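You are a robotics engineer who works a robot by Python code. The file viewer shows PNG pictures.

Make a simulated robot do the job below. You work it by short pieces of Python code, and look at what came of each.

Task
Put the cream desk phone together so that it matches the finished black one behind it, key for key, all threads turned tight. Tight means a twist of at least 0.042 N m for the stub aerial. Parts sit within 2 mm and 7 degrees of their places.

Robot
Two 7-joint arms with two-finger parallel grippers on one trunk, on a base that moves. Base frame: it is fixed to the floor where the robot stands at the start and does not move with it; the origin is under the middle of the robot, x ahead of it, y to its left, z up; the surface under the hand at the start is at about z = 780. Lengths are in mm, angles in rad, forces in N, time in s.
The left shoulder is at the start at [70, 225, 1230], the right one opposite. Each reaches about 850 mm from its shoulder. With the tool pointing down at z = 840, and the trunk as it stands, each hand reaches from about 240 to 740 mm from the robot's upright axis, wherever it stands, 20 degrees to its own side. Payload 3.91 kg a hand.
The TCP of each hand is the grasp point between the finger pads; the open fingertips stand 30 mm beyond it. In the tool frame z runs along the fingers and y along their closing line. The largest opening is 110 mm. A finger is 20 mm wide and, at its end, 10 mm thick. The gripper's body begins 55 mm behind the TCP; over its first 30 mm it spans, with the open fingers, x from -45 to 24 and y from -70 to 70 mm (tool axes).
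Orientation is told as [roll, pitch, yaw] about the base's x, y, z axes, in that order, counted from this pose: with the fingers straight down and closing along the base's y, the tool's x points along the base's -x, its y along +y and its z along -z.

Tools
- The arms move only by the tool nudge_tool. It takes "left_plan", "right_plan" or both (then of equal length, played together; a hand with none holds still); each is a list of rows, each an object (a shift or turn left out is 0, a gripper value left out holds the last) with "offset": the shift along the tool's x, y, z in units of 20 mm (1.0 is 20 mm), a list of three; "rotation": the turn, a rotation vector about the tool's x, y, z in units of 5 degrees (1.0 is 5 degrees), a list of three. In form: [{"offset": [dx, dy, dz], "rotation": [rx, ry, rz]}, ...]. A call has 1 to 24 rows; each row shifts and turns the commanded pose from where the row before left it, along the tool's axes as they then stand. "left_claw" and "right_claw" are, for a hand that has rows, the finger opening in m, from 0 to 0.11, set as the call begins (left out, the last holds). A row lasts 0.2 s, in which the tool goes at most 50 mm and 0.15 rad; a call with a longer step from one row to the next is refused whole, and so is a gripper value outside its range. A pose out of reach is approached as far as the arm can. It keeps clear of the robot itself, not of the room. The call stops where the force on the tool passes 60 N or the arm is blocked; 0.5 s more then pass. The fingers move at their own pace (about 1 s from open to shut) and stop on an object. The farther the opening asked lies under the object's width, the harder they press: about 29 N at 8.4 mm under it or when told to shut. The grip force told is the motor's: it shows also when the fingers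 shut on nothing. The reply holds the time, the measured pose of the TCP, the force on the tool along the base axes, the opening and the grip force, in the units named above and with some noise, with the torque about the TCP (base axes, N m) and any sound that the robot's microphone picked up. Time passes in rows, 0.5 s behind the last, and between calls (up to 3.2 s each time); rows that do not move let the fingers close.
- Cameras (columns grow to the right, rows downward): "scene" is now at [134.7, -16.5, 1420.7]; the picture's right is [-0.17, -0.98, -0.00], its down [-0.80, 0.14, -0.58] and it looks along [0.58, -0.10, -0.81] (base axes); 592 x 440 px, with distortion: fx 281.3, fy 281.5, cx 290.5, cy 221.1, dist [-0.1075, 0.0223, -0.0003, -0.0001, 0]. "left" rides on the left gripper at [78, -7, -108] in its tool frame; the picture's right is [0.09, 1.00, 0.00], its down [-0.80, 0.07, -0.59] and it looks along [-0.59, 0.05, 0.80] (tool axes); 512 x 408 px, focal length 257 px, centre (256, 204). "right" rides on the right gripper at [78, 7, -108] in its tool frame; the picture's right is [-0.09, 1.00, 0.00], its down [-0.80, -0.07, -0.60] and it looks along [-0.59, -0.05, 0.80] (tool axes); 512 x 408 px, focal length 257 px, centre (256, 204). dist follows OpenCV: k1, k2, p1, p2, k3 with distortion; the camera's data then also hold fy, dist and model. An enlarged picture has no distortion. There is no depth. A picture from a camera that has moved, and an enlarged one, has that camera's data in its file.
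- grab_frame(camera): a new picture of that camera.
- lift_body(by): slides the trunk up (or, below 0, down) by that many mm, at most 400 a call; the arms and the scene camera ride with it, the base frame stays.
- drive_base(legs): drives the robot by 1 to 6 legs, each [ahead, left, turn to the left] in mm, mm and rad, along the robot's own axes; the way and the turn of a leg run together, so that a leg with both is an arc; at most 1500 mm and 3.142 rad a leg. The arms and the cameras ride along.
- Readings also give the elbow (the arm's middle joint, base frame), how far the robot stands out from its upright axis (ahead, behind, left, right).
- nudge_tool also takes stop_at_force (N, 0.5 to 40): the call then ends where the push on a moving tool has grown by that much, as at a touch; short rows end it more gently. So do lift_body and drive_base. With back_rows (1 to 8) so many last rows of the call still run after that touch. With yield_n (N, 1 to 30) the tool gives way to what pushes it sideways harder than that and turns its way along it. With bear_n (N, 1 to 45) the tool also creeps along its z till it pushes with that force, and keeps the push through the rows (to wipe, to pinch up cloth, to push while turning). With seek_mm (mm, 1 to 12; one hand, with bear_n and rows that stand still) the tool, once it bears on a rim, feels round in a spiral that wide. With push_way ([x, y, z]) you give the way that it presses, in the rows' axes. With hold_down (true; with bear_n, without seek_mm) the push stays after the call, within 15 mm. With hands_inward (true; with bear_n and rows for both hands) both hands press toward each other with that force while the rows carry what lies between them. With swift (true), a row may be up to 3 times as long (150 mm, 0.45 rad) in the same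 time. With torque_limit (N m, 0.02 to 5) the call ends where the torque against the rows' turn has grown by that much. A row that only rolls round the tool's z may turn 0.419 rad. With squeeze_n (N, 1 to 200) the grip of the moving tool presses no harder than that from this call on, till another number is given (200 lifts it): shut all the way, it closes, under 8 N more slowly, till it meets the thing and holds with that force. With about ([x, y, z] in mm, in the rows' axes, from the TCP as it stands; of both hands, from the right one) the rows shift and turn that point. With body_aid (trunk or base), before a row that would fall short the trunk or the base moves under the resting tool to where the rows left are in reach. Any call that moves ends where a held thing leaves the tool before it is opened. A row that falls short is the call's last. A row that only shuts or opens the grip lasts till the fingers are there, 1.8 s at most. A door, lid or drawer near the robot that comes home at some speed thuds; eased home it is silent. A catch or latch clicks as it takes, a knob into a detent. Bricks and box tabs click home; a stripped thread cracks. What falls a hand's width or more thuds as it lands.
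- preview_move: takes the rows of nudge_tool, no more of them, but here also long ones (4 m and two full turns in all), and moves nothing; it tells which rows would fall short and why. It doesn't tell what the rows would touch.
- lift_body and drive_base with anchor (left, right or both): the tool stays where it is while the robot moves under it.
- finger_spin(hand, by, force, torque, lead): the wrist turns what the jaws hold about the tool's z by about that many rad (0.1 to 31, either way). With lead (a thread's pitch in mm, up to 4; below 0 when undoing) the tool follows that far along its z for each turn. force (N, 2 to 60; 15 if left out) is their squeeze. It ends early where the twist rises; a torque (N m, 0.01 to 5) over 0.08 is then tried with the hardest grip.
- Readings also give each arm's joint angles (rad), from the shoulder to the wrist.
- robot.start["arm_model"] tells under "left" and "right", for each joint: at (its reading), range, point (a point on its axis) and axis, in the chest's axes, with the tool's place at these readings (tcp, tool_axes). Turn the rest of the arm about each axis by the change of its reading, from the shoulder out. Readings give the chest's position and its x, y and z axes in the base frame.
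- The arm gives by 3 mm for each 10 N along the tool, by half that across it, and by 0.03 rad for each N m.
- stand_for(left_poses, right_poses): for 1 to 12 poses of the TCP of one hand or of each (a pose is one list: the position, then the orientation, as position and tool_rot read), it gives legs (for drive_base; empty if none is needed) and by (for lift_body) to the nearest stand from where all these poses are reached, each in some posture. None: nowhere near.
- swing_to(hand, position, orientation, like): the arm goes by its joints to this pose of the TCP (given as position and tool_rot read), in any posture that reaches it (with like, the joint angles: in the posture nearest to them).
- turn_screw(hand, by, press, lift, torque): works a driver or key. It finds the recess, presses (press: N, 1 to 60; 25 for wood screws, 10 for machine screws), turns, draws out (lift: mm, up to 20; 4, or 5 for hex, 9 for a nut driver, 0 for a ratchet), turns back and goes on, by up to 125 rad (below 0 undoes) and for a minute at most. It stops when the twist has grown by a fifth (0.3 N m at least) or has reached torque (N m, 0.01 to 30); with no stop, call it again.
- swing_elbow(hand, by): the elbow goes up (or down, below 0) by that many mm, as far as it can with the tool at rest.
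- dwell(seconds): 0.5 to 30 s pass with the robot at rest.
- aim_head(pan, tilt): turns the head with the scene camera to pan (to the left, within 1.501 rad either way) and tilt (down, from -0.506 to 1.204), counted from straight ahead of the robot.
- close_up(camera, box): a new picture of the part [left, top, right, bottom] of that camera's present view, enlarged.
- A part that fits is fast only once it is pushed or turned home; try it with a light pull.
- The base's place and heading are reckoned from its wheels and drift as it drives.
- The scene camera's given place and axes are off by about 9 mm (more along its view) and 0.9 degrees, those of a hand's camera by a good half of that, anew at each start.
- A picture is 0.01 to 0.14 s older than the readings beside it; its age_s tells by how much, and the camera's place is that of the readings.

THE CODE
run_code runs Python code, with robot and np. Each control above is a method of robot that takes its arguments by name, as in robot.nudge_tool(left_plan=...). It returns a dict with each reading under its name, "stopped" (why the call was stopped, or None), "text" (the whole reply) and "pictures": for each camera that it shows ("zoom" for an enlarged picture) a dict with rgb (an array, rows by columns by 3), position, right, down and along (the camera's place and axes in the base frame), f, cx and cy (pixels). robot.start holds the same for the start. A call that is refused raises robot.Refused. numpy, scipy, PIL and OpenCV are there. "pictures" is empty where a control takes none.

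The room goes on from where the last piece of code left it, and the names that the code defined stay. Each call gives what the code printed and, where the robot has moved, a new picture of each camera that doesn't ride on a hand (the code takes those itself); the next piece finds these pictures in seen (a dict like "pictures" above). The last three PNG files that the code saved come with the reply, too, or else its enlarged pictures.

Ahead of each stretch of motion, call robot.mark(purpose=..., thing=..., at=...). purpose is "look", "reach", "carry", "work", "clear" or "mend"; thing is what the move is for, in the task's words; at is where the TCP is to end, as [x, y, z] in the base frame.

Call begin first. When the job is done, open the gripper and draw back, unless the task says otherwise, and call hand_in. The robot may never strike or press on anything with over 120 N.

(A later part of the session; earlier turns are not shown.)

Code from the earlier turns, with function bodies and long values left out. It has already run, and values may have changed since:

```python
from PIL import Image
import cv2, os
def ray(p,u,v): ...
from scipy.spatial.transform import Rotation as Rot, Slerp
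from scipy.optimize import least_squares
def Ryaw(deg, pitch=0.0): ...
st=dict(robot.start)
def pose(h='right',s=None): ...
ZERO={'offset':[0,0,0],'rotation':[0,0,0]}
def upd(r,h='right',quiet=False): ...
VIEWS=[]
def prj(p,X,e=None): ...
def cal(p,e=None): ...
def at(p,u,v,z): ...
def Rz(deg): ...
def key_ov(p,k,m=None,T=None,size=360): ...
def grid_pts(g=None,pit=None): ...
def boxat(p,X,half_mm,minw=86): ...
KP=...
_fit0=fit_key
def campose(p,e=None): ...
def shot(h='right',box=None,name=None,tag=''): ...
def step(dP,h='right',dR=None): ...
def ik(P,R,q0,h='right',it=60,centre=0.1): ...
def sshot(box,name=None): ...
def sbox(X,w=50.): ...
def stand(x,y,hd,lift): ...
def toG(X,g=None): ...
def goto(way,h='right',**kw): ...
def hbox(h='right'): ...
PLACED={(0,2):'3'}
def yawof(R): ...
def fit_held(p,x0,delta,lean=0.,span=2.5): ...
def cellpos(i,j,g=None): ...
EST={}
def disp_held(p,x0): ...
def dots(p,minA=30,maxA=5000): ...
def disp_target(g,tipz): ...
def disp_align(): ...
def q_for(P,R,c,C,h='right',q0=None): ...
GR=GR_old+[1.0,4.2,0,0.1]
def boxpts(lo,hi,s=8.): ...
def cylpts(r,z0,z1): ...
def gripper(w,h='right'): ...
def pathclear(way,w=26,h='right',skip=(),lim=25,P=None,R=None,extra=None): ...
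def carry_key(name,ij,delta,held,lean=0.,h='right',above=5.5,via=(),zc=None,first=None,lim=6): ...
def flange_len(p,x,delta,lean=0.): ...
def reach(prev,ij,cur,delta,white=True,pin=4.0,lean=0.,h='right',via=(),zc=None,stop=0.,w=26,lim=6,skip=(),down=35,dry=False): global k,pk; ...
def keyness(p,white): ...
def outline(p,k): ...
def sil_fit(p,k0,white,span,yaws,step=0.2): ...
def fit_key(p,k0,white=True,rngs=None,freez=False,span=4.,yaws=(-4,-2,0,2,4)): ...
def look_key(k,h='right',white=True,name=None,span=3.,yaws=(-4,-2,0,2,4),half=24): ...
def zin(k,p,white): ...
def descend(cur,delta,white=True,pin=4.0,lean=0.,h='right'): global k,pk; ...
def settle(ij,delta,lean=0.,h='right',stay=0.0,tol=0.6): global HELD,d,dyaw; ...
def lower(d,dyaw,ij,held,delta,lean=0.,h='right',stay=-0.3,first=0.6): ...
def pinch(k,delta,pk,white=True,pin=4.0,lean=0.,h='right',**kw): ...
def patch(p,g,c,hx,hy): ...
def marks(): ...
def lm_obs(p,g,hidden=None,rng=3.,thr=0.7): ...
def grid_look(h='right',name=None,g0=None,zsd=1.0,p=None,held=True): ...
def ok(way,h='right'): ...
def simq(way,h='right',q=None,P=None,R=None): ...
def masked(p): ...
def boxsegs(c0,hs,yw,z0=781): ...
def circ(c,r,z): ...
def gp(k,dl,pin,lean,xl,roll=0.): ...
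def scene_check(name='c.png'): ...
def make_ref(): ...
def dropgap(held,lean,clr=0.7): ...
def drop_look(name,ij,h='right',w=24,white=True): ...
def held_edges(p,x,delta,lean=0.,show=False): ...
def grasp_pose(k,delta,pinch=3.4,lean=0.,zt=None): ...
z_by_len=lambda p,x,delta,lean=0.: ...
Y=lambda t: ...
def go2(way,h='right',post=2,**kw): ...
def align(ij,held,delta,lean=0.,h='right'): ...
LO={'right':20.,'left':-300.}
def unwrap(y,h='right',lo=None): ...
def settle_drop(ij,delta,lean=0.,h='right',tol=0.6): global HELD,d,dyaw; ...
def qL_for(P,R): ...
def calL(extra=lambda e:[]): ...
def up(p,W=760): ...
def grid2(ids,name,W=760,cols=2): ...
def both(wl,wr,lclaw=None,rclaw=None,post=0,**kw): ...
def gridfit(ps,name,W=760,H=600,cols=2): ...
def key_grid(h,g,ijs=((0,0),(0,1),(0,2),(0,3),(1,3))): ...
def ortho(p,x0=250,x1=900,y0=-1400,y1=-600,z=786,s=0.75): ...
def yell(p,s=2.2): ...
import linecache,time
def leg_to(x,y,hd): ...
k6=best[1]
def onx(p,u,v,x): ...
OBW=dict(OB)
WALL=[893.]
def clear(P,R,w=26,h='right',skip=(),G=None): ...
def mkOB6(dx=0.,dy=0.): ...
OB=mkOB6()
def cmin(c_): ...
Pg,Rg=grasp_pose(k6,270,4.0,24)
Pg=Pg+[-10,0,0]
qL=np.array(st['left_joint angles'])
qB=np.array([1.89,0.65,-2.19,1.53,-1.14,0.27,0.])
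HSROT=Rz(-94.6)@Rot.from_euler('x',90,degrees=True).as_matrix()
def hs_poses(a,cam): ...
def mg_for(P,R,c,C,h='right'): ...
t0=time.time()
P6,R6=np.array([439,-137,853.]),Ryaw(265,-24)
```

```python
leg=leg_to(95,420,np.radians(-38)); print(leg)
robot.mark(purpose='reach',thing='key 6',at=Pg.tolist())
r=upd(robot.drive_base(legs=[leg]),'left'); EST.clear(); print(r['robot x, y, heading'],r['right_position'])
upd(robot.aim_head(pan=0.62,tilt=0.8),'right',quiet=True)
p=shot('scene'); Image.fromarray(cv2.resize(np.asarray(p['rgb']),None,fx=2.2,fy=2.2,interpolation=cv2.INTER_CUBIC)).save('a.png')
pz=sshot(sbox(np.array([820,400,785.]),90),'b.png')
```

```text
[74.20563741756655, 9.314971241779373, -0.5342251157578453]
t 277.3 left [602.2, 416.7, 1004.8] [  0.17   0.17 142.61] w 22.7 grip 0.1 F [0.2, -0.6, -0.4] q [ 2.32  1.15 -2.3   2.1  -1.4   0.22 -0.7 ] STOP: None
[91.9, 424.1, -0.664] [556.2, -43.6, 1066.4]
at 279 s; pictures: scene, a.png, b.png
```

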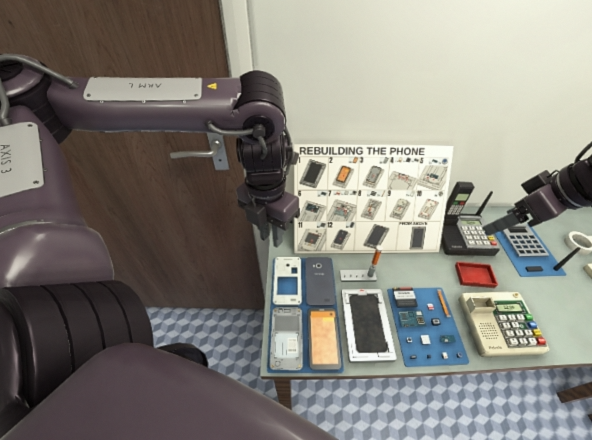

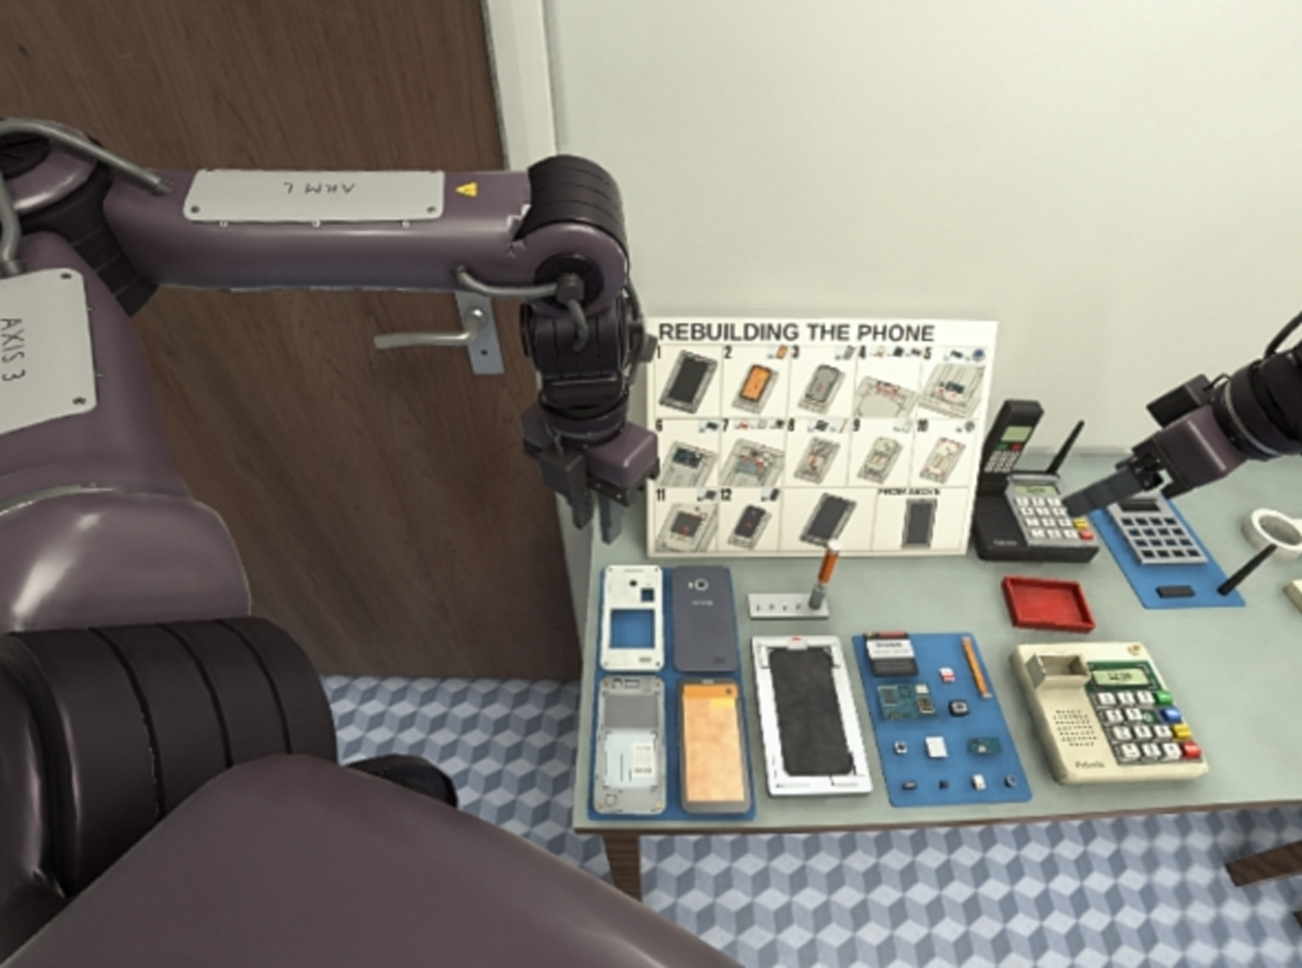

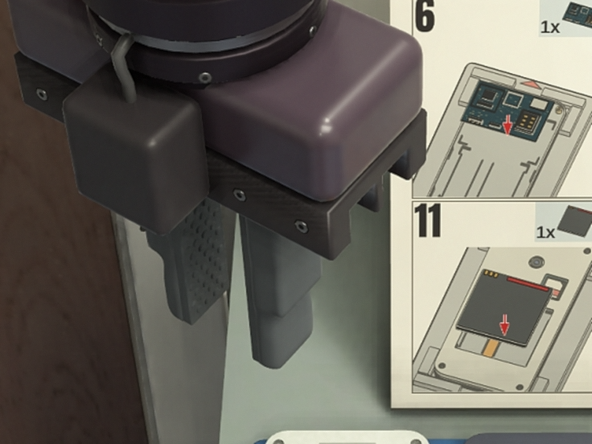

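```python
print('poster foot',at(pz,391,407,781).round(1))
h='left'; LO['left']=20.; cur='6'; delta=270; lean=24.
P,R=pose(h); Pg,Rg=grasp_pose(k6,delta,4.0,lean); Pg=Pg+Rz(k6[3])@[-14,0,0]
pre=Pg+[-62,16,26]
way=[(np.array([660,440,960.]),Ryaw(215,-8)),(np.array([725,420,890.]),Ryaw(262,-20)),(pre,Rg)]
c_=pathclear(way,48,h,lim=0); print(cmin(c_)); good=ok(way,h) and min(c_.values())>15; simq(way,h)
print(cmin(pathclear([(Pg+[-10,3,20],Rg),(Pg,Rg)],48,h,P=pre,R=Rg,lim=0)))
if good:
    robot.mark(purpose='reach',thing='key 6',at=Pg.tolist()); goto(way,h,claw=48)
    pl=shot('left',tag='L6'); k,im,pk=look_key(k6,h,white=True,span=9,half=30); gridfit([pl,im],'a.png')
    pz=sshot(sbox(np.array([820,420,850.]),130),'b.png')
```

```text
poster foot [711.2 360.8 781. ]
   clearance {}
{'mat': 21, 'poster': 21}
   joint margins [0.66 1.33 0.27 0.43 0.07 1.66 1.92] end [ 1.64  1.12 -2.18  1.36 -0.67  0.35  1.08]
   clearance {}
{'wall': 24, 'frame': 12, 'handle': 25, 'mat': 23, 'poster': 9}
t 282.9 left [773.6, 405.1, 842.9] [  0.17 -24.06 -86.63] w 48.0 grip 0.0 F [-0.1, 0.6, -0.8] q [ 1.54  1.15 -2.03  1.35 -0.73  0.32  1.02] STOP: None
    ["left joints allow a turn about the tool's z of: [4.189, -2.094]"]
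   err [ 1.09  0.55 -0.57]
   key [848.6  382.37 781.     2.02] moved [-0.23 -1.2   0.   -1.34] res 0.066 n 44
at 283 s; pictures: scene, a.png, b.png
```

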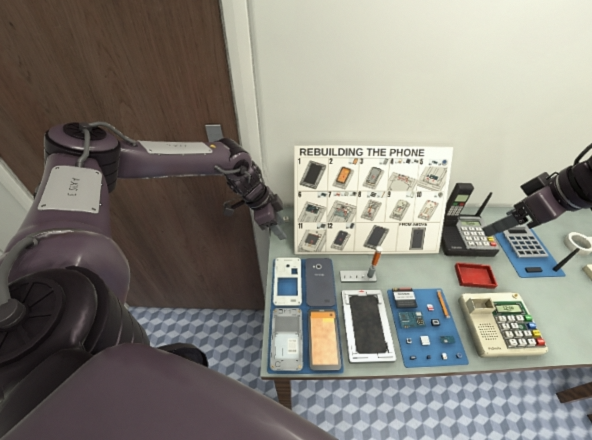

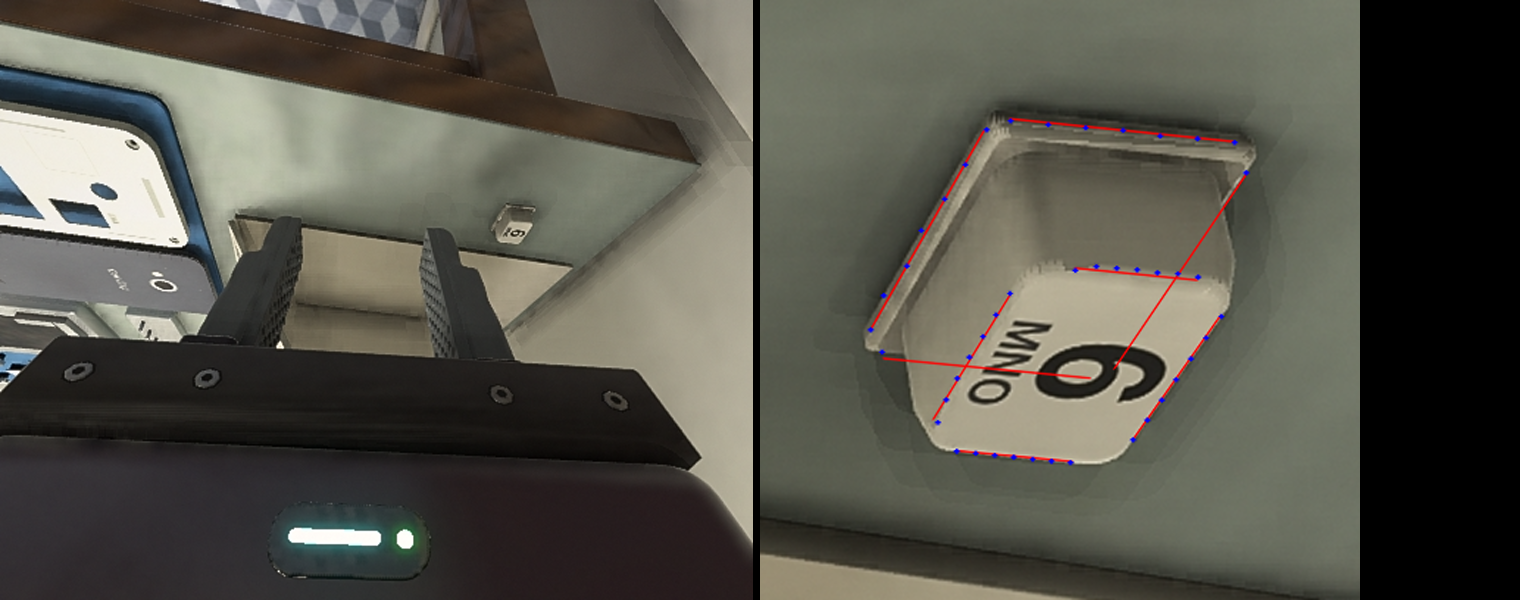

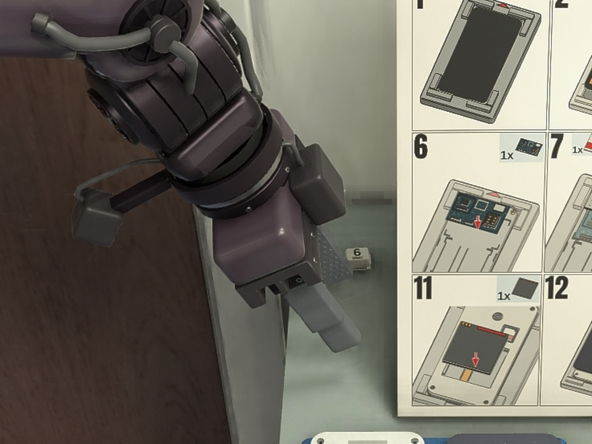

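```python
s_=512/753
print('corner',at(pl,700*s_,165*s_,781).round(1),'plate',at(pl,572*s_,266*s_,783).round(1),at(pl,236*s_,215*s_,783).round(1))
for u,v in((657,2),(750,115)):
    o,d=ray(cal(pl),u*s_,v*s_); print([(o+d*(y-o[1])/d[1]).round() for y in(447,)],(o+d*(904-o[0])/d[0]).round())
k6=k.copy(); KP['6']=k6
Pg,Rg=grasp_pose(k6,delta,4.0,lean); SH=13.; Pg=Pg+Rz(k6[3])@[-SH,0,0]
way=[(Pg+[-14,4,19],Rg),(Pg+[0,0,13],Rg),(Pg+[0,0,9],Rg)]
c_=pathclear(way,48,h,lim=0); print(cmin(c_)); assert ok(way,h) and min(c_.values())>7
robot.mark(purpose='reach',thing='key 6',at=Pg.tolist()); goto(way,h,vmax=12,stop_at_force=5)
k,im,pk=look_key(k6,h,white=True,span=3,half=26); pl=shot('left',tag='L6b'); gridfit([pl,im],'a.png'); pz=sshot(sbox(np.array([840,420,850.]),130),'b.png')
```

```text
corner [909.5 426.6 781. ] plate [898.7 352.9 783. ] [712.3 363.2 783. ]
[array([905., 447., 692.])] [904. 447. 694.]
[array([912., 447., 777.])] [904. 451. 784.]
   clearance {}
{'wall': 23, 'frame': 10, 'handle': 25, 'mat': 24, 'poster': 9}
t 286.9 left [835.2, 387.3, 826.7] [ -0.17 -23.95 -88.18] w 48.0 grip 0.2 F [0.5, 0.8, -0.9] q [ 1.45  0.9  -2.04  0.93 -0.71  0.53  0.95] STOP: None
    ["left joints allow a turn about the tool's z of: [4.189, -2.793]"]
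   err [-0.2  -0.42  0.23]
   key [849.45 382.16 781.     1.34] moved [ 0.86 -0.21  0.   -0.68] res 0.104 n 43
at 287 s; pictures: scene, a.png, b.png
```

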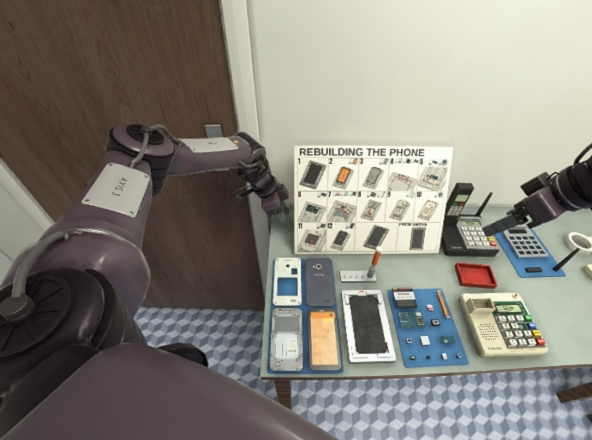

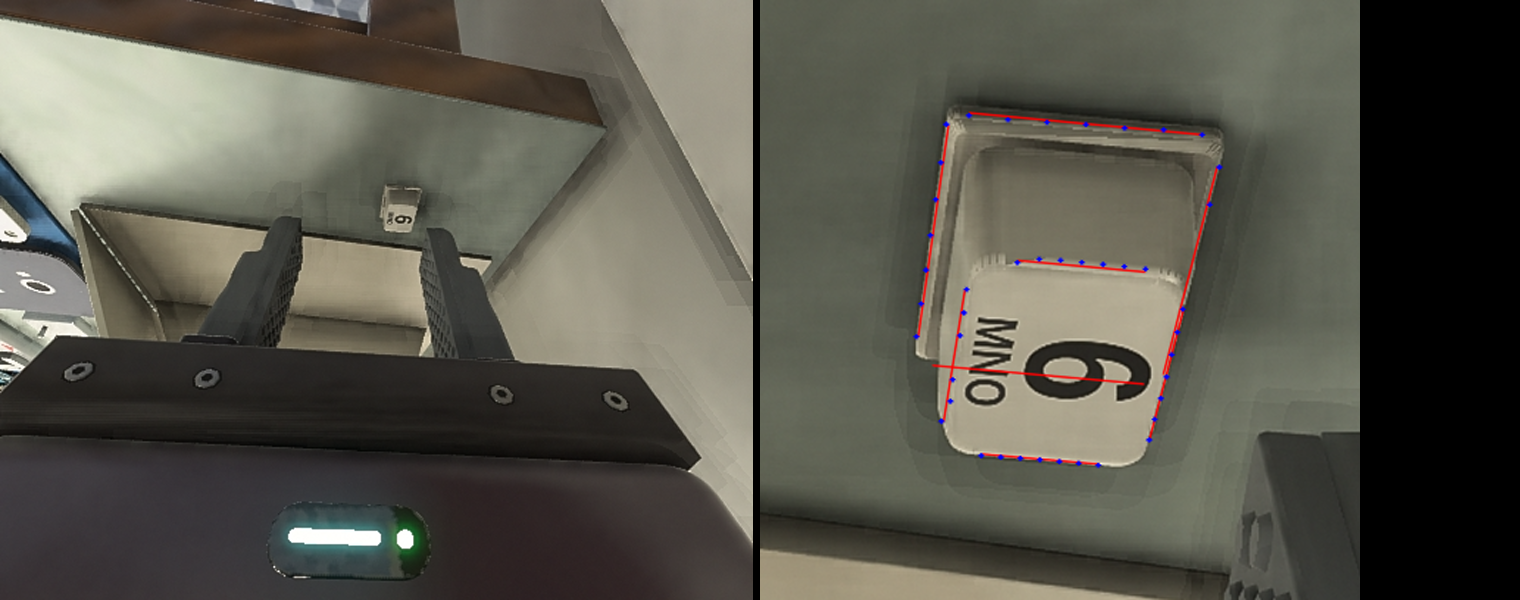

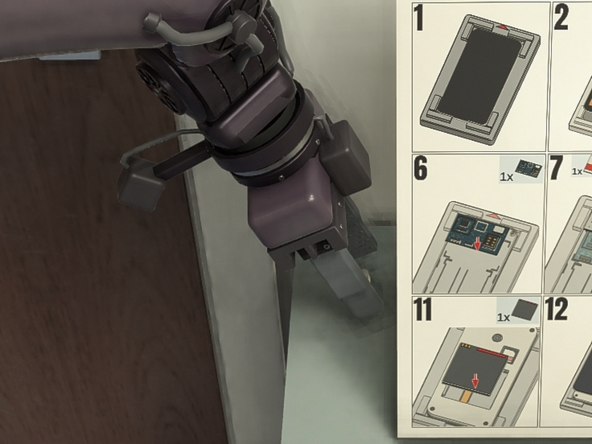

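```python
k6=k.copy(); k6[3]=1.8; KP['6']=k6
Pg,Rg=grasp_pose(k6,delta,4.2,lean); Pg=Pg+Rz(k6[3])@[-SH,0,0]; P,R=pose(h); dP=Pg-P; print(dP)
r=upd(robot.nudge_tool(left_plan=[step(dP*[1,1,0.25],h)]+[step([0,0,dP[2]*0.25],h)]*3,stop_at_force=4),h)
k,im,pk=look_key(k6,h,white=True,span=2,half=26); P0,R0_=pose(h); x=R0_.T@(k[:3]-P0); print('key in tool',x.round(2),'to grasp',(grasp_pose(k,delta,4.2,lean)[0]-P0).round(2))
gridfit([shot('left',box=[180,110,320,222]),im],'a.png')
```

```text
[ 1.075  0.259 -9.426]
t 288.1 left [837.8, 386.7, 816.2] [ -0.17 -23.95 -88.18] w 48.0 grip 0.1 F [-0.4, -0.4, 0.2] q [ 1.42  0.88 -2.04  0.89 -0.69  0.55  0.95] STOP: None
    ["left joints allow a turn about the tool's z of: [4.363, -2.793]"]
   key [849.65 381.55 781.     1.18] moved [ 0.2  -0.61 -0.   -0.62] res 0.091 n 44
key in tool [ 9.24 11.79 34.38] to grasp [11.74  0.66  1.07]
at 288 s; pictures: scene, a.png
```

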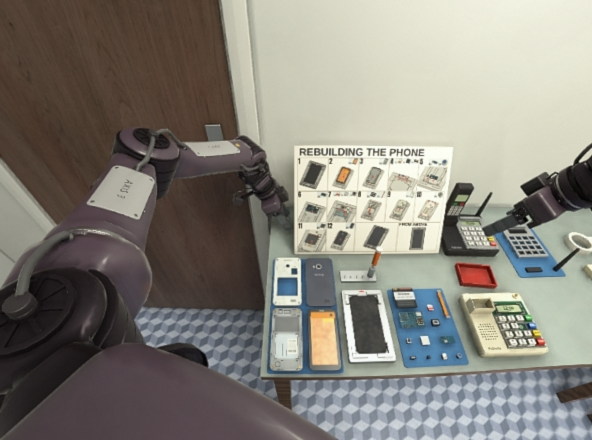

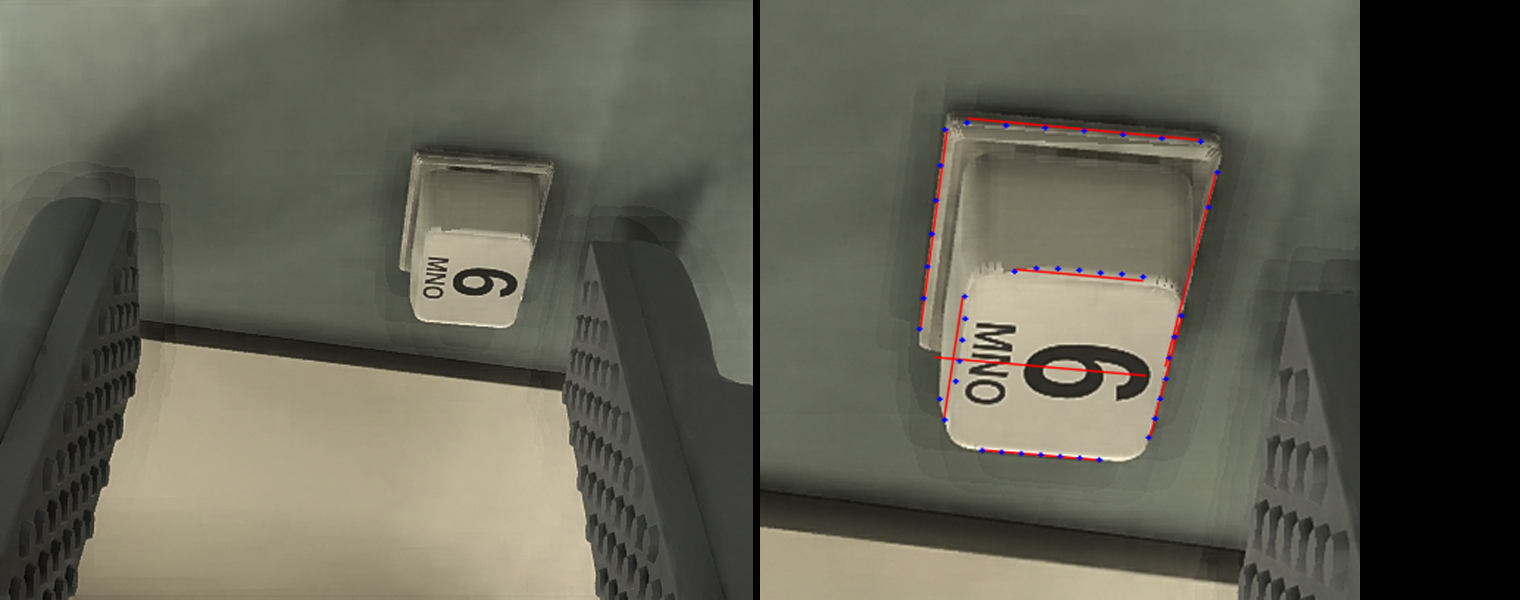

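```python
r=upd(robot.nudge_tool(left_plan=[ZERO],left_claw=0.0,squeeze_n=6),h)
p=shot(h,box=[195,110,305,198],tag='held'); gridfit([p,shot('left')],'a.png')
```

```text
t 291.1 left [836.3, 387.1, 816.4] [ -0.29 -23.84 -87.83] w 11.9 grip 3.7 F [0.2, -0.3, 0.5] q [ 1.42  0.88 -2.04  0.89 -0.7   0.54  0.95] STOP: None
    ["left joints allow a turn about the tool's z of: [4.363, -2.793]"]
at 291 s; pictures: scene, a.png
```

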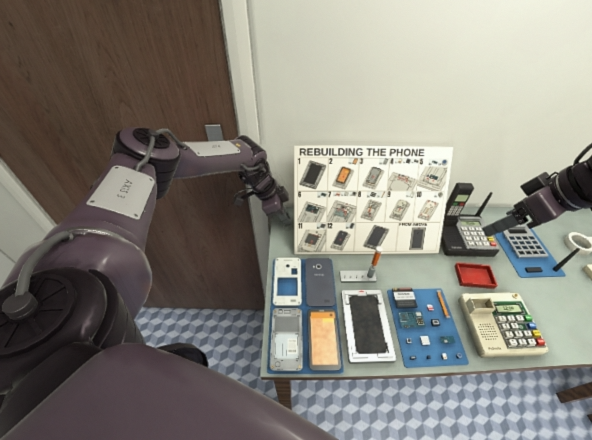

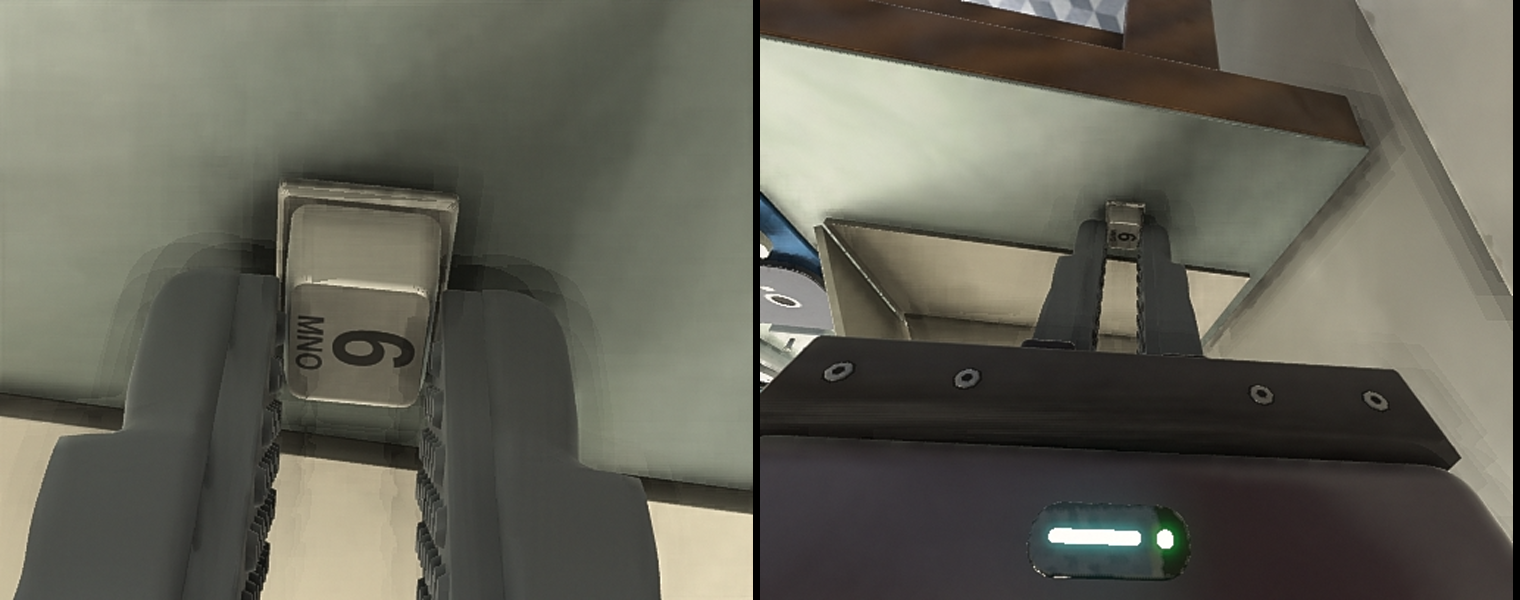

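```python
x0=np.array([9.2,0,34.55]); p=shot(h,box=hbox(h),tag='held'); HELD,imh,y=fit_held(p,x0,delta,lean,span=2.0)
P,R=pose(h); Rc_=Ryaw(271.8,-24)
way=[(P+[-3,2,16],R),(P+[-70,18,55],R),(np.array([640,400,960.]),R),(np.array([570,370,985.]),R)]
c_=pathclear(way,12,h,lim=0,extra=HELD[None]); print(cmin(c_)); good=ok(way,h) and min(c_.values())>7; simq(way,h)
Image.fromarray(imh).save('a.png')
# best stand for the rest of the job
res=[]
for x in(40,80,120):
  for y_ in(-130,-90,-50):
    for hd in(15,25,35):
        c,C=stand(x,y_,hd,0); A,B=hs_poses(50,'up'); A2,B2=hs_poses(42,'up')
        o=[mg_for(P6,R6,c,C,'left')[0],mg_for([750,-340,833],Ryaw(86),c,C)[0],mg_for([505,-144,845],Ryaw(86),c,C)[0],mg_for([597,-385,870],Ryaw(90),c,C)[0],mg_for([519,-185,900],Ryaw(90),c,C)[0],mg_for(*A,c,C)[0],mg_for(*B,c,C)[0],mg_for(*A2,c,C)[0],mg_for(*B2,c,C)[0]]
        res.append((min(o[:5]+[max(min(o[5:7]),min(o[7:]))]),(x,y_,hd),o))
for r_ in sorted(res,key=lambda a:-a[0])[:8]: print(r_)
```

```text
held [ 9.03  0.   34.63] tilt,twist [ 0.36 -0.32] res 0.022 10
   clearance {}
{'wall': 22, 'frame': 9, 'handle': 25, 'poster': 10}
   joint margins [1.06 1.08 0.53 0.25 0.36 1.47 1.5 ] end [ 1.91  1.47 -1.94  2.27 -1.11  0.04  1.5 ]
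(0.2, (80, -90, 15), [0.48, 0.28, 0.29, 0.23, 0.25, 0.24, 0.2, 0.29, 0.09])
(0.19, (80, -130, 25), [0.43, 0.29, 0.28, 0.21, 0.22, 0.2, 0.19, 0.26, 0.1])
(0.19, (80, -50, 15), [0.4, 0.28, 0.28, 0.22, 0.23, 0.32, 0.19, 0.36, 0.12])
(0.18, (40, -130, 25), [0.36, 0.28, 0.28, 0.21, 0.23, 0.22, 0.18, 0.26, 0.13])
(0.18, (80, -90, 25), [0.32, 0.29, 0.27, 0.23, 0.2, 0.28, 0.18, 0.33, 0.11])
(0.17, (80, -130, 15), [0.48, 0.28, 0.3, 0.24, 0.27, 0.17, 0.19, 0.22, 0.05])
(0.16, (40, -90, 25), [0.25, 0.28, 0.28, 0.21, 0.2, 0.29, 0.16, 0.34, 0.12])
(0.16, (80, -130, 35), [0.23, 0.3, 0.26, 0.35, 0.16, 0.26, 0.16, 0.3, 0.12])
at 291 s; pictures: scene, a.png
```

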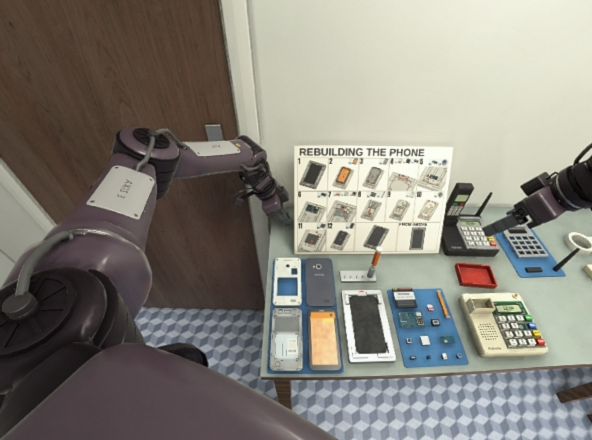

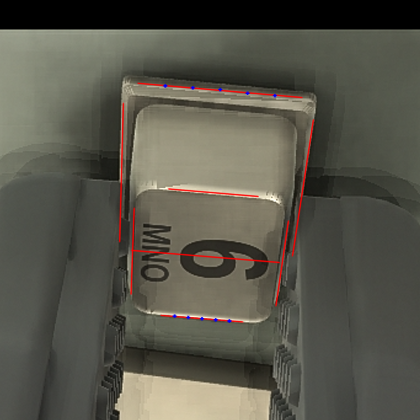

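```python
W=(75.,-70.,15.); x0_,y0_,h0_=st['robot x, y, heading']; dH=W[2]-np.degrees(h0_)
def fromW(X,R): return np.r_[x0_,y0_,0]+Rz(-dH)@(np.array(X,float)-[W[0],W[1],0]),Rz(-dH)@R
P,R=pose('left'); L1=fromW([455,170,985],Ryaw(268,-24)); R1=fromW([715,-335,985],Ryaw(86)); print(L1[0],yawof(L1[1]),R1[0],yawof(R1[1]))
wl=[(P+[-3,2,16],R),(P+[-75,18,55],R),(np.array([645,385,950.]),Ryaw(250,-24)),L1]; wr=[R1]
c_=pathclear(wl,12,'left',lim=0,extra=HELD[None]); print(cmin(c_)); simq(wl,'left'); simq(wr,'right')
a,t=both(wl,wr)
if 'every row is in reach' in t and min(c_.values())>7:
    robot.mark(purpose='carry',thing='key 6',at=[439.,-137.,850.])
    r=robot.nudge_tool(**a,squeeze_n=12); upd(r,'left'); upd(r,'right'); EST.clear()
    p=shot(h,box=hbox(h),tag='held'); x,imh,y=fit_held(p,HELD,delta,lean,span=1.0); Image.fromarray(imh).save('a.png')
```

```text
[512.139 264.828 985.   ] -145.04439759668665 [ 264.904 -246.542  985.   ] 32.95560240331334
   clearance {}
{'wall': 22, 'frame': 9, 'handle': 25, 'poster': 10}
   joint margins [1.1  1.23 0.53 0.54 0.38 1.47 2.  ] end [ 1.87  0.91 -1.95  1.97 -1.07  0.41  0.82]
   joint margins [0.99 0.8  0.36 1.09 0.13 1.53 1.71] end [ 1.97  0.89 -2.21  1.25 -1.34  0.34  0.65]
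13 every row is in reach
t 294.9 left [511.5, 265.3, 974.3] [   0.29  -24.06 -145.42] w 11.8 grip 11.6 F [-0.3, -0.3, 1.2] q [ 1.86  0.93 -1.96  1.98 -1.06  0.4   0.8 ] STOP: None
    ["left joints allow a turn about the tool's z of: [4.014, -2.269]", "right joints allow a turn about the tool's z of: [2.269, -3.665]"]
t 294.9 right [264.2, -245.2, 987.2] [-0.23 -0.23 33.17] w 74.7 grip 0.0 F [0.9, -0.5, -0.1] q [ 2.03  0.89 -2.27  1.3  -1.32  0.36  0.68] STOP: None
    ["left joints allow a turn about the tool's z of: [4.014, -2.269]", "right joints allow a turn about the tool's z of: [2.269, -3.665]"]
   held [ 9.43  0.   34.45] tilt,twist [-1.29 -0.39] res 0.023 10
at 295 s; pictures: scene, a.png
```

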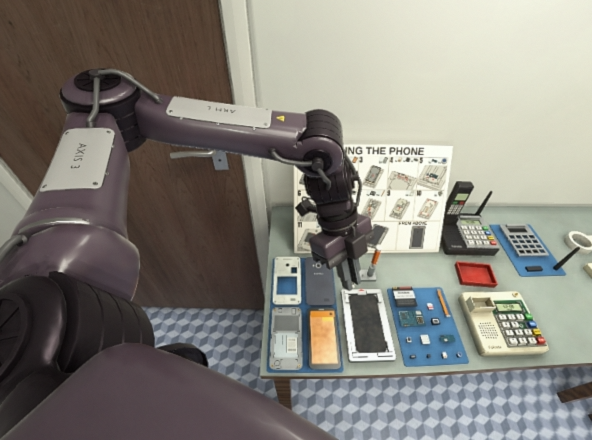

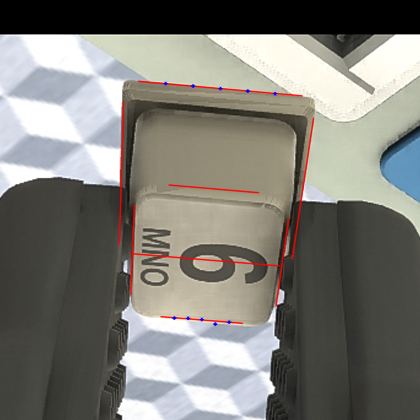

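```python
leg=leg_to(W[0],W[1],np.radians(W[2])); print(leg)
robot.mark(purpose='carry',thing='key 6',at=[455.,170.,975.])
r=upd(robot.drive_base(legs=[leg]),'left'); EST.clear(); print(r['robot x, y, heading'],r['right_position'])
upd(robot.aim_head(pan=-0.45,tilt=0.98),'right',quiet=True)
p=shot('scene'); Image.fromarray(cv2.resize(np.asarray(p['rgb']),None,fx=2.2,fy=2.2,interpolation=cv2.INTER_CUBIC)).save('a.png')
pz=sshot(sbox(GR[:3]+[25,20,0],130),'b.png')
```

```text
[85.16488184072274, -505.4757914294125, 0.9257993877991495]
t 298.0 left [445.5, 161.9, 973.5] [  0.34 -23.89 -92.19] w 11.8 grip 12.1 F [0.8, -0.7, -0.1] q [ 1.86  0.93 -1.96  1.98 -1.06  0.4   0.8 ] STOP: None
[68.7, -81.0, 0.269] [707.0, -344.3, 985.0]
at 300 s; pictures: scene, a.png, b.png
```

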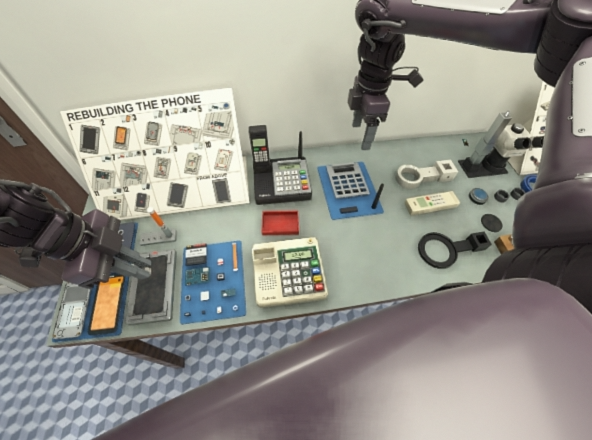

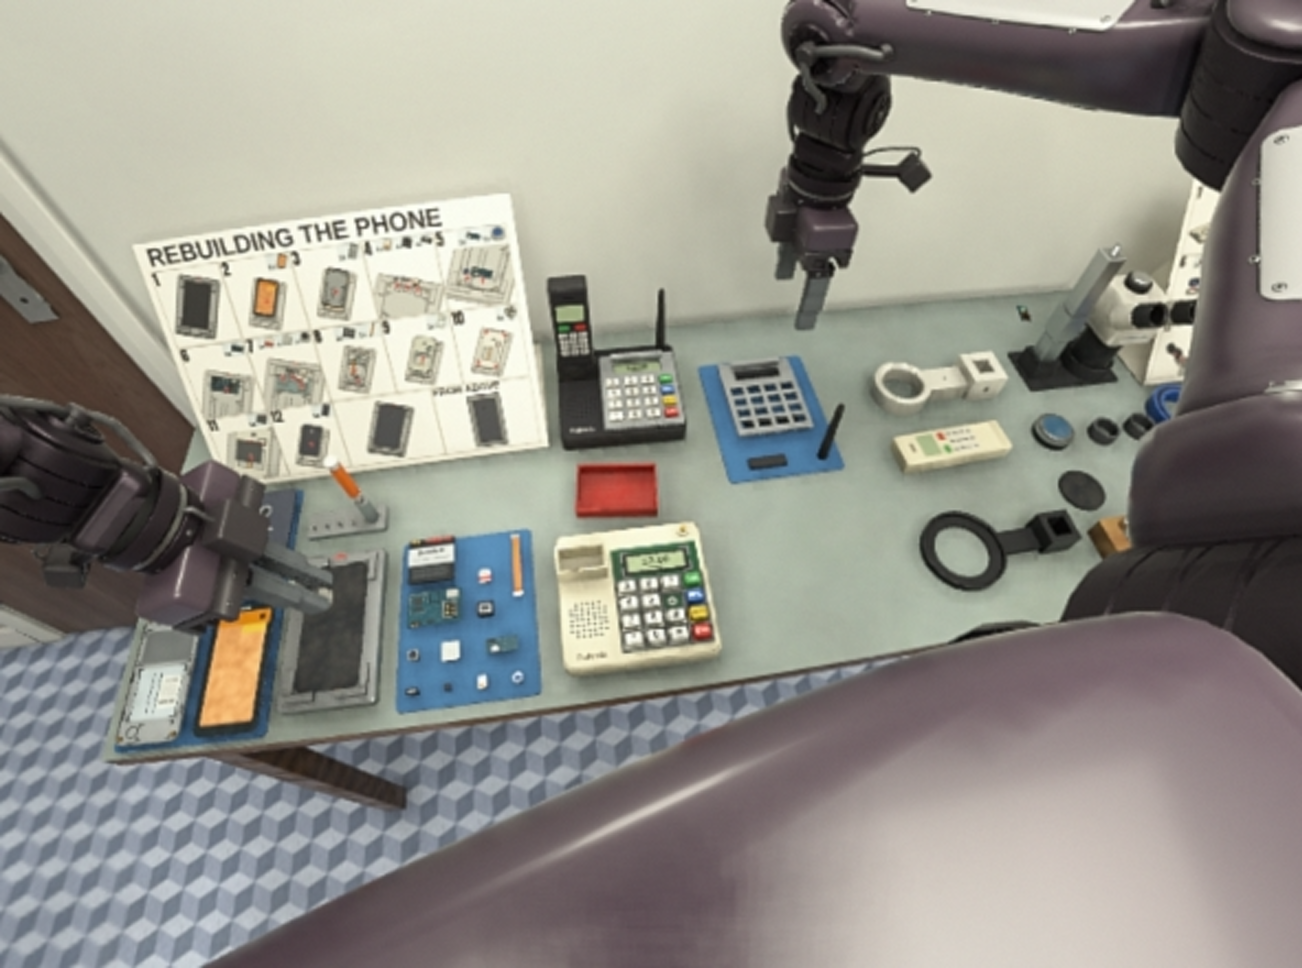

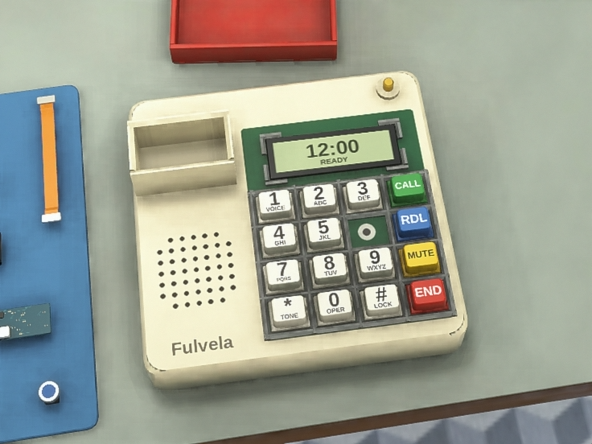

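```python
GR_old=GR.copy()
Xd=at(pz,367,232,810); Xa=at(pz,289,309,819.7); Xb=at(pz,428,294,819.7); yaw=np.degrees(np.arctan2(*(Xa-Xb)[[1,0]]))-90; print(Xd,yaw)
g=GR.copy(); g[3]=yaw; g[:2]+=Xd[:2]-grid_pts(g)[1*4+2][:2]; print(g,g-GR)
p2=sshot(sbox(g[:3]+[0,0,4],60))
def keys_pose(p,g,ijs=None,it=2,verbose=False):
    g=np.array(g,float)
    for n in range(it):
        A=[];B=[]
        for ij_ in (ijs or PLACED):
            k0=np.r_[cellpos(*ij_,g),g[3]]; kk,m,r_=_fit0(p,k0,white=True if ij_[1]<3 else None,rngs=(1.2,0.7,0.4) if n==0 else (0.6,0.4)); A.append(toG(k0[:3],g)); B.append(kk[:2])
        A=np.array(A);B=np.array(B)
        s=least_squares(lambda x:((A@Rz(x[2]).T)[:,:2]+x[:2]-B).ravel(),g[[0,1,3]],loss='soft_l1',f_scale=0.3); g[[0,1,3]]=s.x
    if verbose: print({k_:v.round(1).tolist() for k_,v in zip(ijs or PLACED,-s.fun.reshape(-1,2))})
    return g
g=keys_pose(p2,g,verbose=True); print(g,g-GR_old)
GR[:]=g
# carry the obstacle list over to the new frame
dyw=g[3]-GR_old[3]
def newf(X): X=np.array(X,float); return g[:3]+Rz(dyw)@(X-GR_old[:3])
OB={n:(tuple(newf(c0)),hs,yw+dyw) for n,(c0,hs,yw) in OBW.items()}; WALL[0]=888+(newf([888-0.059*200,-200,781])[0]-(888-0.059*200)); print(WALL,dyw)
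scene_check()
```

```text
[ 442.869 -152.394  810.   ] -4.471933254045538
[ 434.521 -140.527  810.      -4.472] [ 2.571 -2.577  0.     0.108]
{(0, 2): [-0.2, 0.3], (0, 0): [-0.0, 0.0], (2, 3): [0.1, -0.1], (3, 0): [-0.1, -0.1], (2, 2): [0.1, -0.1], (0, 1): [0.1, -0.0], (2, 0): [-0.1, 0.3], (2, 1): [0.1, -0.0], (0, 3): [0.1, -0.3], (3, 3): [-0.4, -0.2], (3, 1): [-0.1, 0.3], (3, 2): [-0.4, -0.0], (1, 0): [0.2, -0.0], (1, 3): [0.1, -0.1], (1, 1): [0.2, 0.2]}
[ 434.654 -140.569  810.      -3.321] [ 2.704 -2.619  0.     1.259]
[np.float64(891.95960043513)] 1.258588910244018
   ref [ 434.49 -140.55  810.     -3.31] 1 13 0.2
    3 [-0.   0.3] 0.5; ey 1 [0.2 0. ] 0.8; MUTE [ 0.2 -0.1] 1.0; ey * [ 0.1 -0.1] 0.7; ey 9 [ 0.3 -0.1] 0.5; ey 2 [ 0.3 -0.1] 0.1; ey 7 [0.1 0.3] 0.4; ey 8 [ 0.2 -0. ] 0.9; CALL [ 0.3 -0.2] 1.7;  END [-0.3 -0.2] 0.5; ey 0 [0.1 0.2] 0.7; ey # [-0.2 -0.1] 0.5; ey 4 [ 0.3 -0.1] 0.6;  RDL [ 0.2 -0.1] 0.8; ey 5 [0.4 0.2] 0.7
at 300 s; pictures: c.png
```

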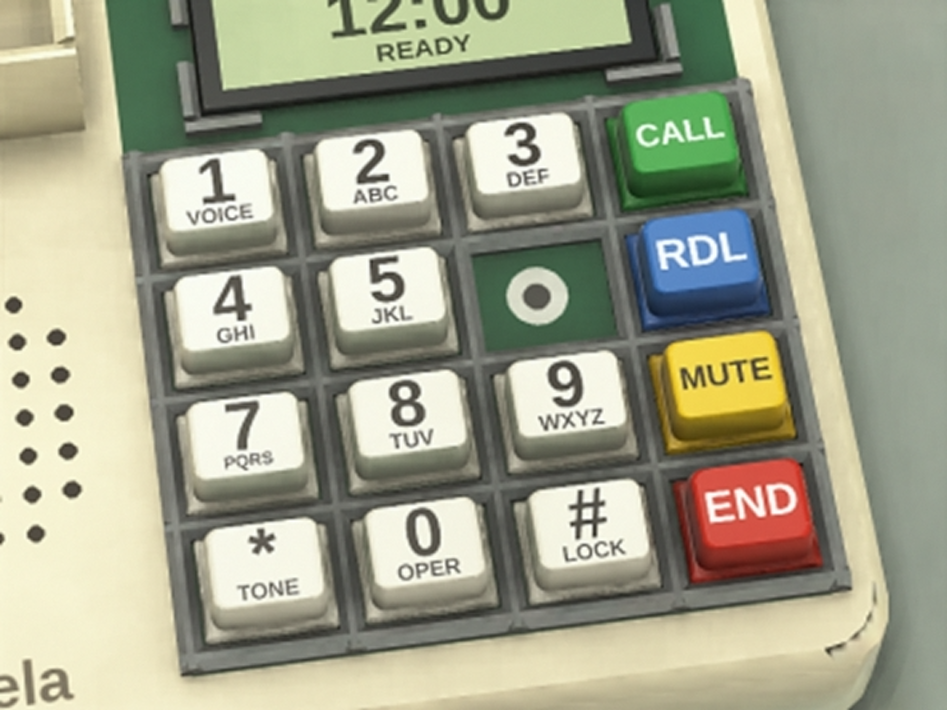

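```python
ij=(1,2); h='left'; HELD=np.array([9.05,0,34.6])
P,R=pose(h); Rp=Ryaw(GR[3]+delta,-lean); cell=cellpos(*ij); seat=cell-Rp@HELD; print(seat,'gap',dropgap(HELD,lean))
way=[(np.array([seat[0],seat[1]+25,seat[2]+45]),Rp),(seat+[0,0,26],Rp),(seat+[0,0,13.5],Rp)]
c_=pathclear(way,12,h,skip=('keys','phone'),lim=0,extra=HELD[None]); print(cmin(c_)); good=ok(way,h) and min(c_.values())>10; simq(way,h)
def key_pose_h(h,g,ijs,it=2):
    P,R=pose(h); ps=[shot(h,box=boxat({'hand':h,'TP':P,'TR':R},cellpos(*ij_,g)+[0,0,4],22)) for ij_ in ijs]; del VIEWS[-len(ps):]; g=np.array(g,float)
    for n in range(it):
        A=[];B=[];ims=[]
        for p,ij_ in zip(ps,ijs):
            k0=np.r_[cellpos(*ij_,g),g[3]]; wh=True if ij_[1]<3 else None
            kk,m,r_=fit_key(p,k0,white=bool(wh),span=3,yaws=(0,)) if n==0 else _fit0(p,k0,white=wh,rngs=(0.6,0.4)); A.append(toG(k0[:3],g)); B.append(kk[:2]); ims.append(key_ov(p,kk,m,size=380))
        A=np.array(A);B=np.array(B); s=least_squares(lambda x:np.r_[((A@Rz(x[2]).T)[:,:2]+x[:2]-B).ravel(),(x[2]-GR[3])*0.5],g[[0,1,3]],loss='soft_l1',f_scale=0.3); g[[0,1,3]]=s.x
    print('   keys',g.round(2),{k_:v.round(1).tolist() for k_,v in zip(ijs,-s.fun[:-1].reshape(-1,2))}); return g,ims
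if good:
    robot.mark(purpose='carry',thing='key 6',at=seat.tolist()); goto(way,h,post=1)
    pl=shot('left',box=[130,60,370,250]); Image.fromarray(up(pl,1024)).save('b.png')
```

```text
[ 443.065 -147.332  845.99 ] gap 5.884090705766043
   clearance {}
{'cradle': 39}
   joint margins [1.12 0.41 0.61 0.53 0.42 1.62 1.72] end [ 1.49  0.01 -1.91  1.61 -0.83  0.03  1.26]
t 302.4 left [442.7, -147.8, 858.1] [  0.   -24.06 -93.28] w 11.8 grip 11.7 F [-0.1, -0.4, 0.0] q [ 1.51  0.02 -1.92  1.64 -0.82  0.03  1.28] STOP: None
    ["left joints allow a turn about the tool's z of: [2.967, -2.094]"]
   err [-0.37 -0.47 -1.39]
at 302 s; pictures: scene, b.png
```

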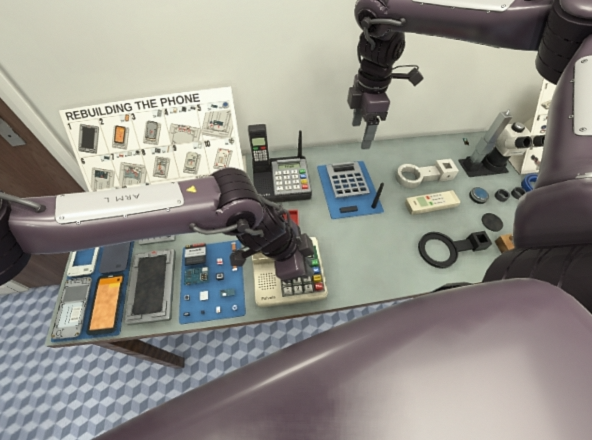

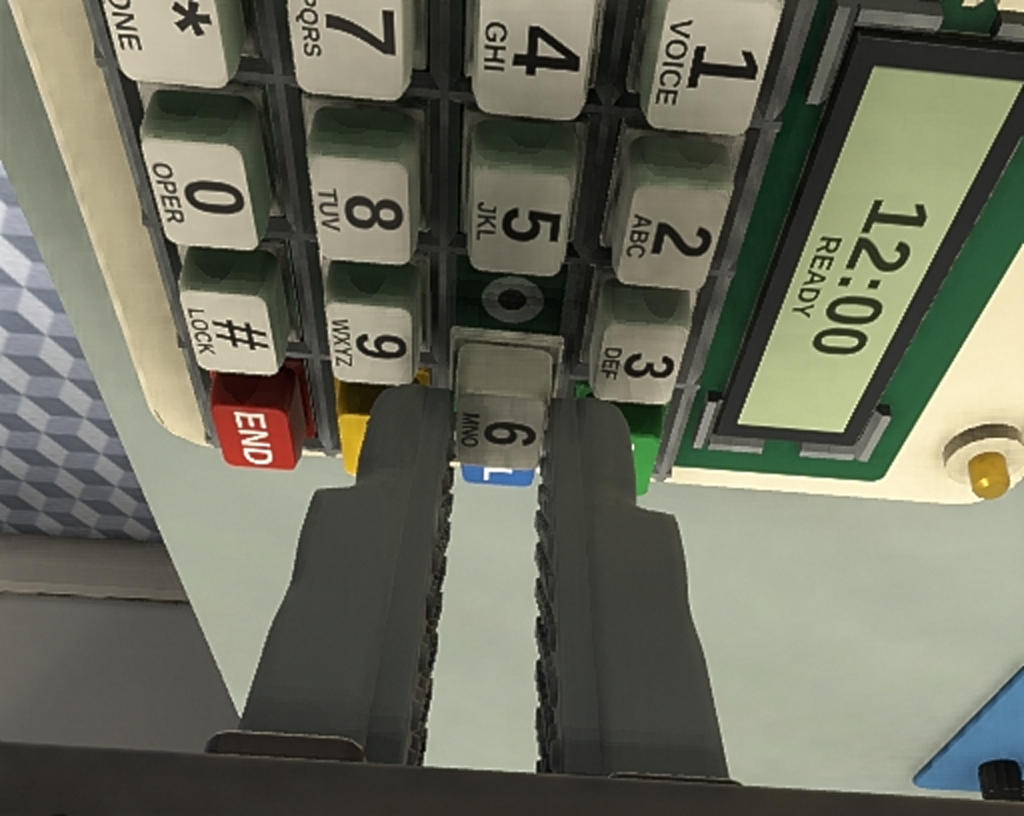

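```python
g,im=grid_look(h); P,R=pose(h); d=cellpos(*ij,g)-(P+R@HELD); print('to seat',d.round(2))
p=shot(h,box=[213,118,299,186],tag='held'); x,imh,y=fit_held(p,HELD,delta,lean,span=0.5)
pz=sshot(sbox(cellpos(*ij)+[0,0,10],50)); gridfit([im,imh,pz],'a.png',W=640,H=520,cols=3)
pg=[p for p in VIEWS if p['tag']=='grid'][-1]; sc=pg['f']/((g[:3]-campose(pg)[0])@campose(pg)[1][:,2])
for n,cc,u,q_ in lm_obs(pg,g,(lambda X: np.zeros(len(X),bool)),rng=1.5): print(n,((prj(pg,cc@Rz(g[3]).T+g[:3])-u)/sc).round(2),np.round(q_,2),cc.round(1))
```

```text
grid [ 434.21 -140.41  808.77   -3.27] vs [-0.44  0.16 -1.23  0.05] sd [0.04 0.11 0.14 0.07] dots 0 ribs 0 marks 10 mark res 0.01
to seat [ -0.07   0.68 -13.35]
   held [ 9.18  0.   34.54] tilt,twist [-0.6   1.97] res 0.067 10
('k', 0, 2) [0.05 0.01] 0.95 [ 27.7 -12.1   9.7]
('k', 0, 0) [-0.    0.02] 0.97 [27.7 33.8  9.7]
('k', 3, 0) [-0.03  0.01] 0.99 [-29.1  33.8   9.7]
('k', 2, 2) [-0.   -0.01] 0.97 [-10.2 -12.1   9.7]
('k', 0, 1) [0.02 0.01] 0.99 [27.7 10.9  9.7]
('k', 2, 0) [0.   0.02] 0.99 [-10.2  33.8   9.7]
('k', 2, 1) [-0. -0.] 0.99 [-10.2  10.9   9.7]
('k', 3, 3) [0.01 0.  ] 0.98 [-29.1 -35.    9.7]
('k', 3, 1) [-0.   -0.03] 0.99 [-29.1  10.9   9.7]
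('k', 3, 2) [-0.01 -0.01] 0.98 [-29.1 -12.1   9.7]
('k', 1, 0) [-0.   -0.03] 0.97 [ 8.8 33.8  9.7]
('k', 1, 1) [0.02 0.01] 0.99 [ 8.8 10.9  9.7]
at 302 s; pictures: a.png
```

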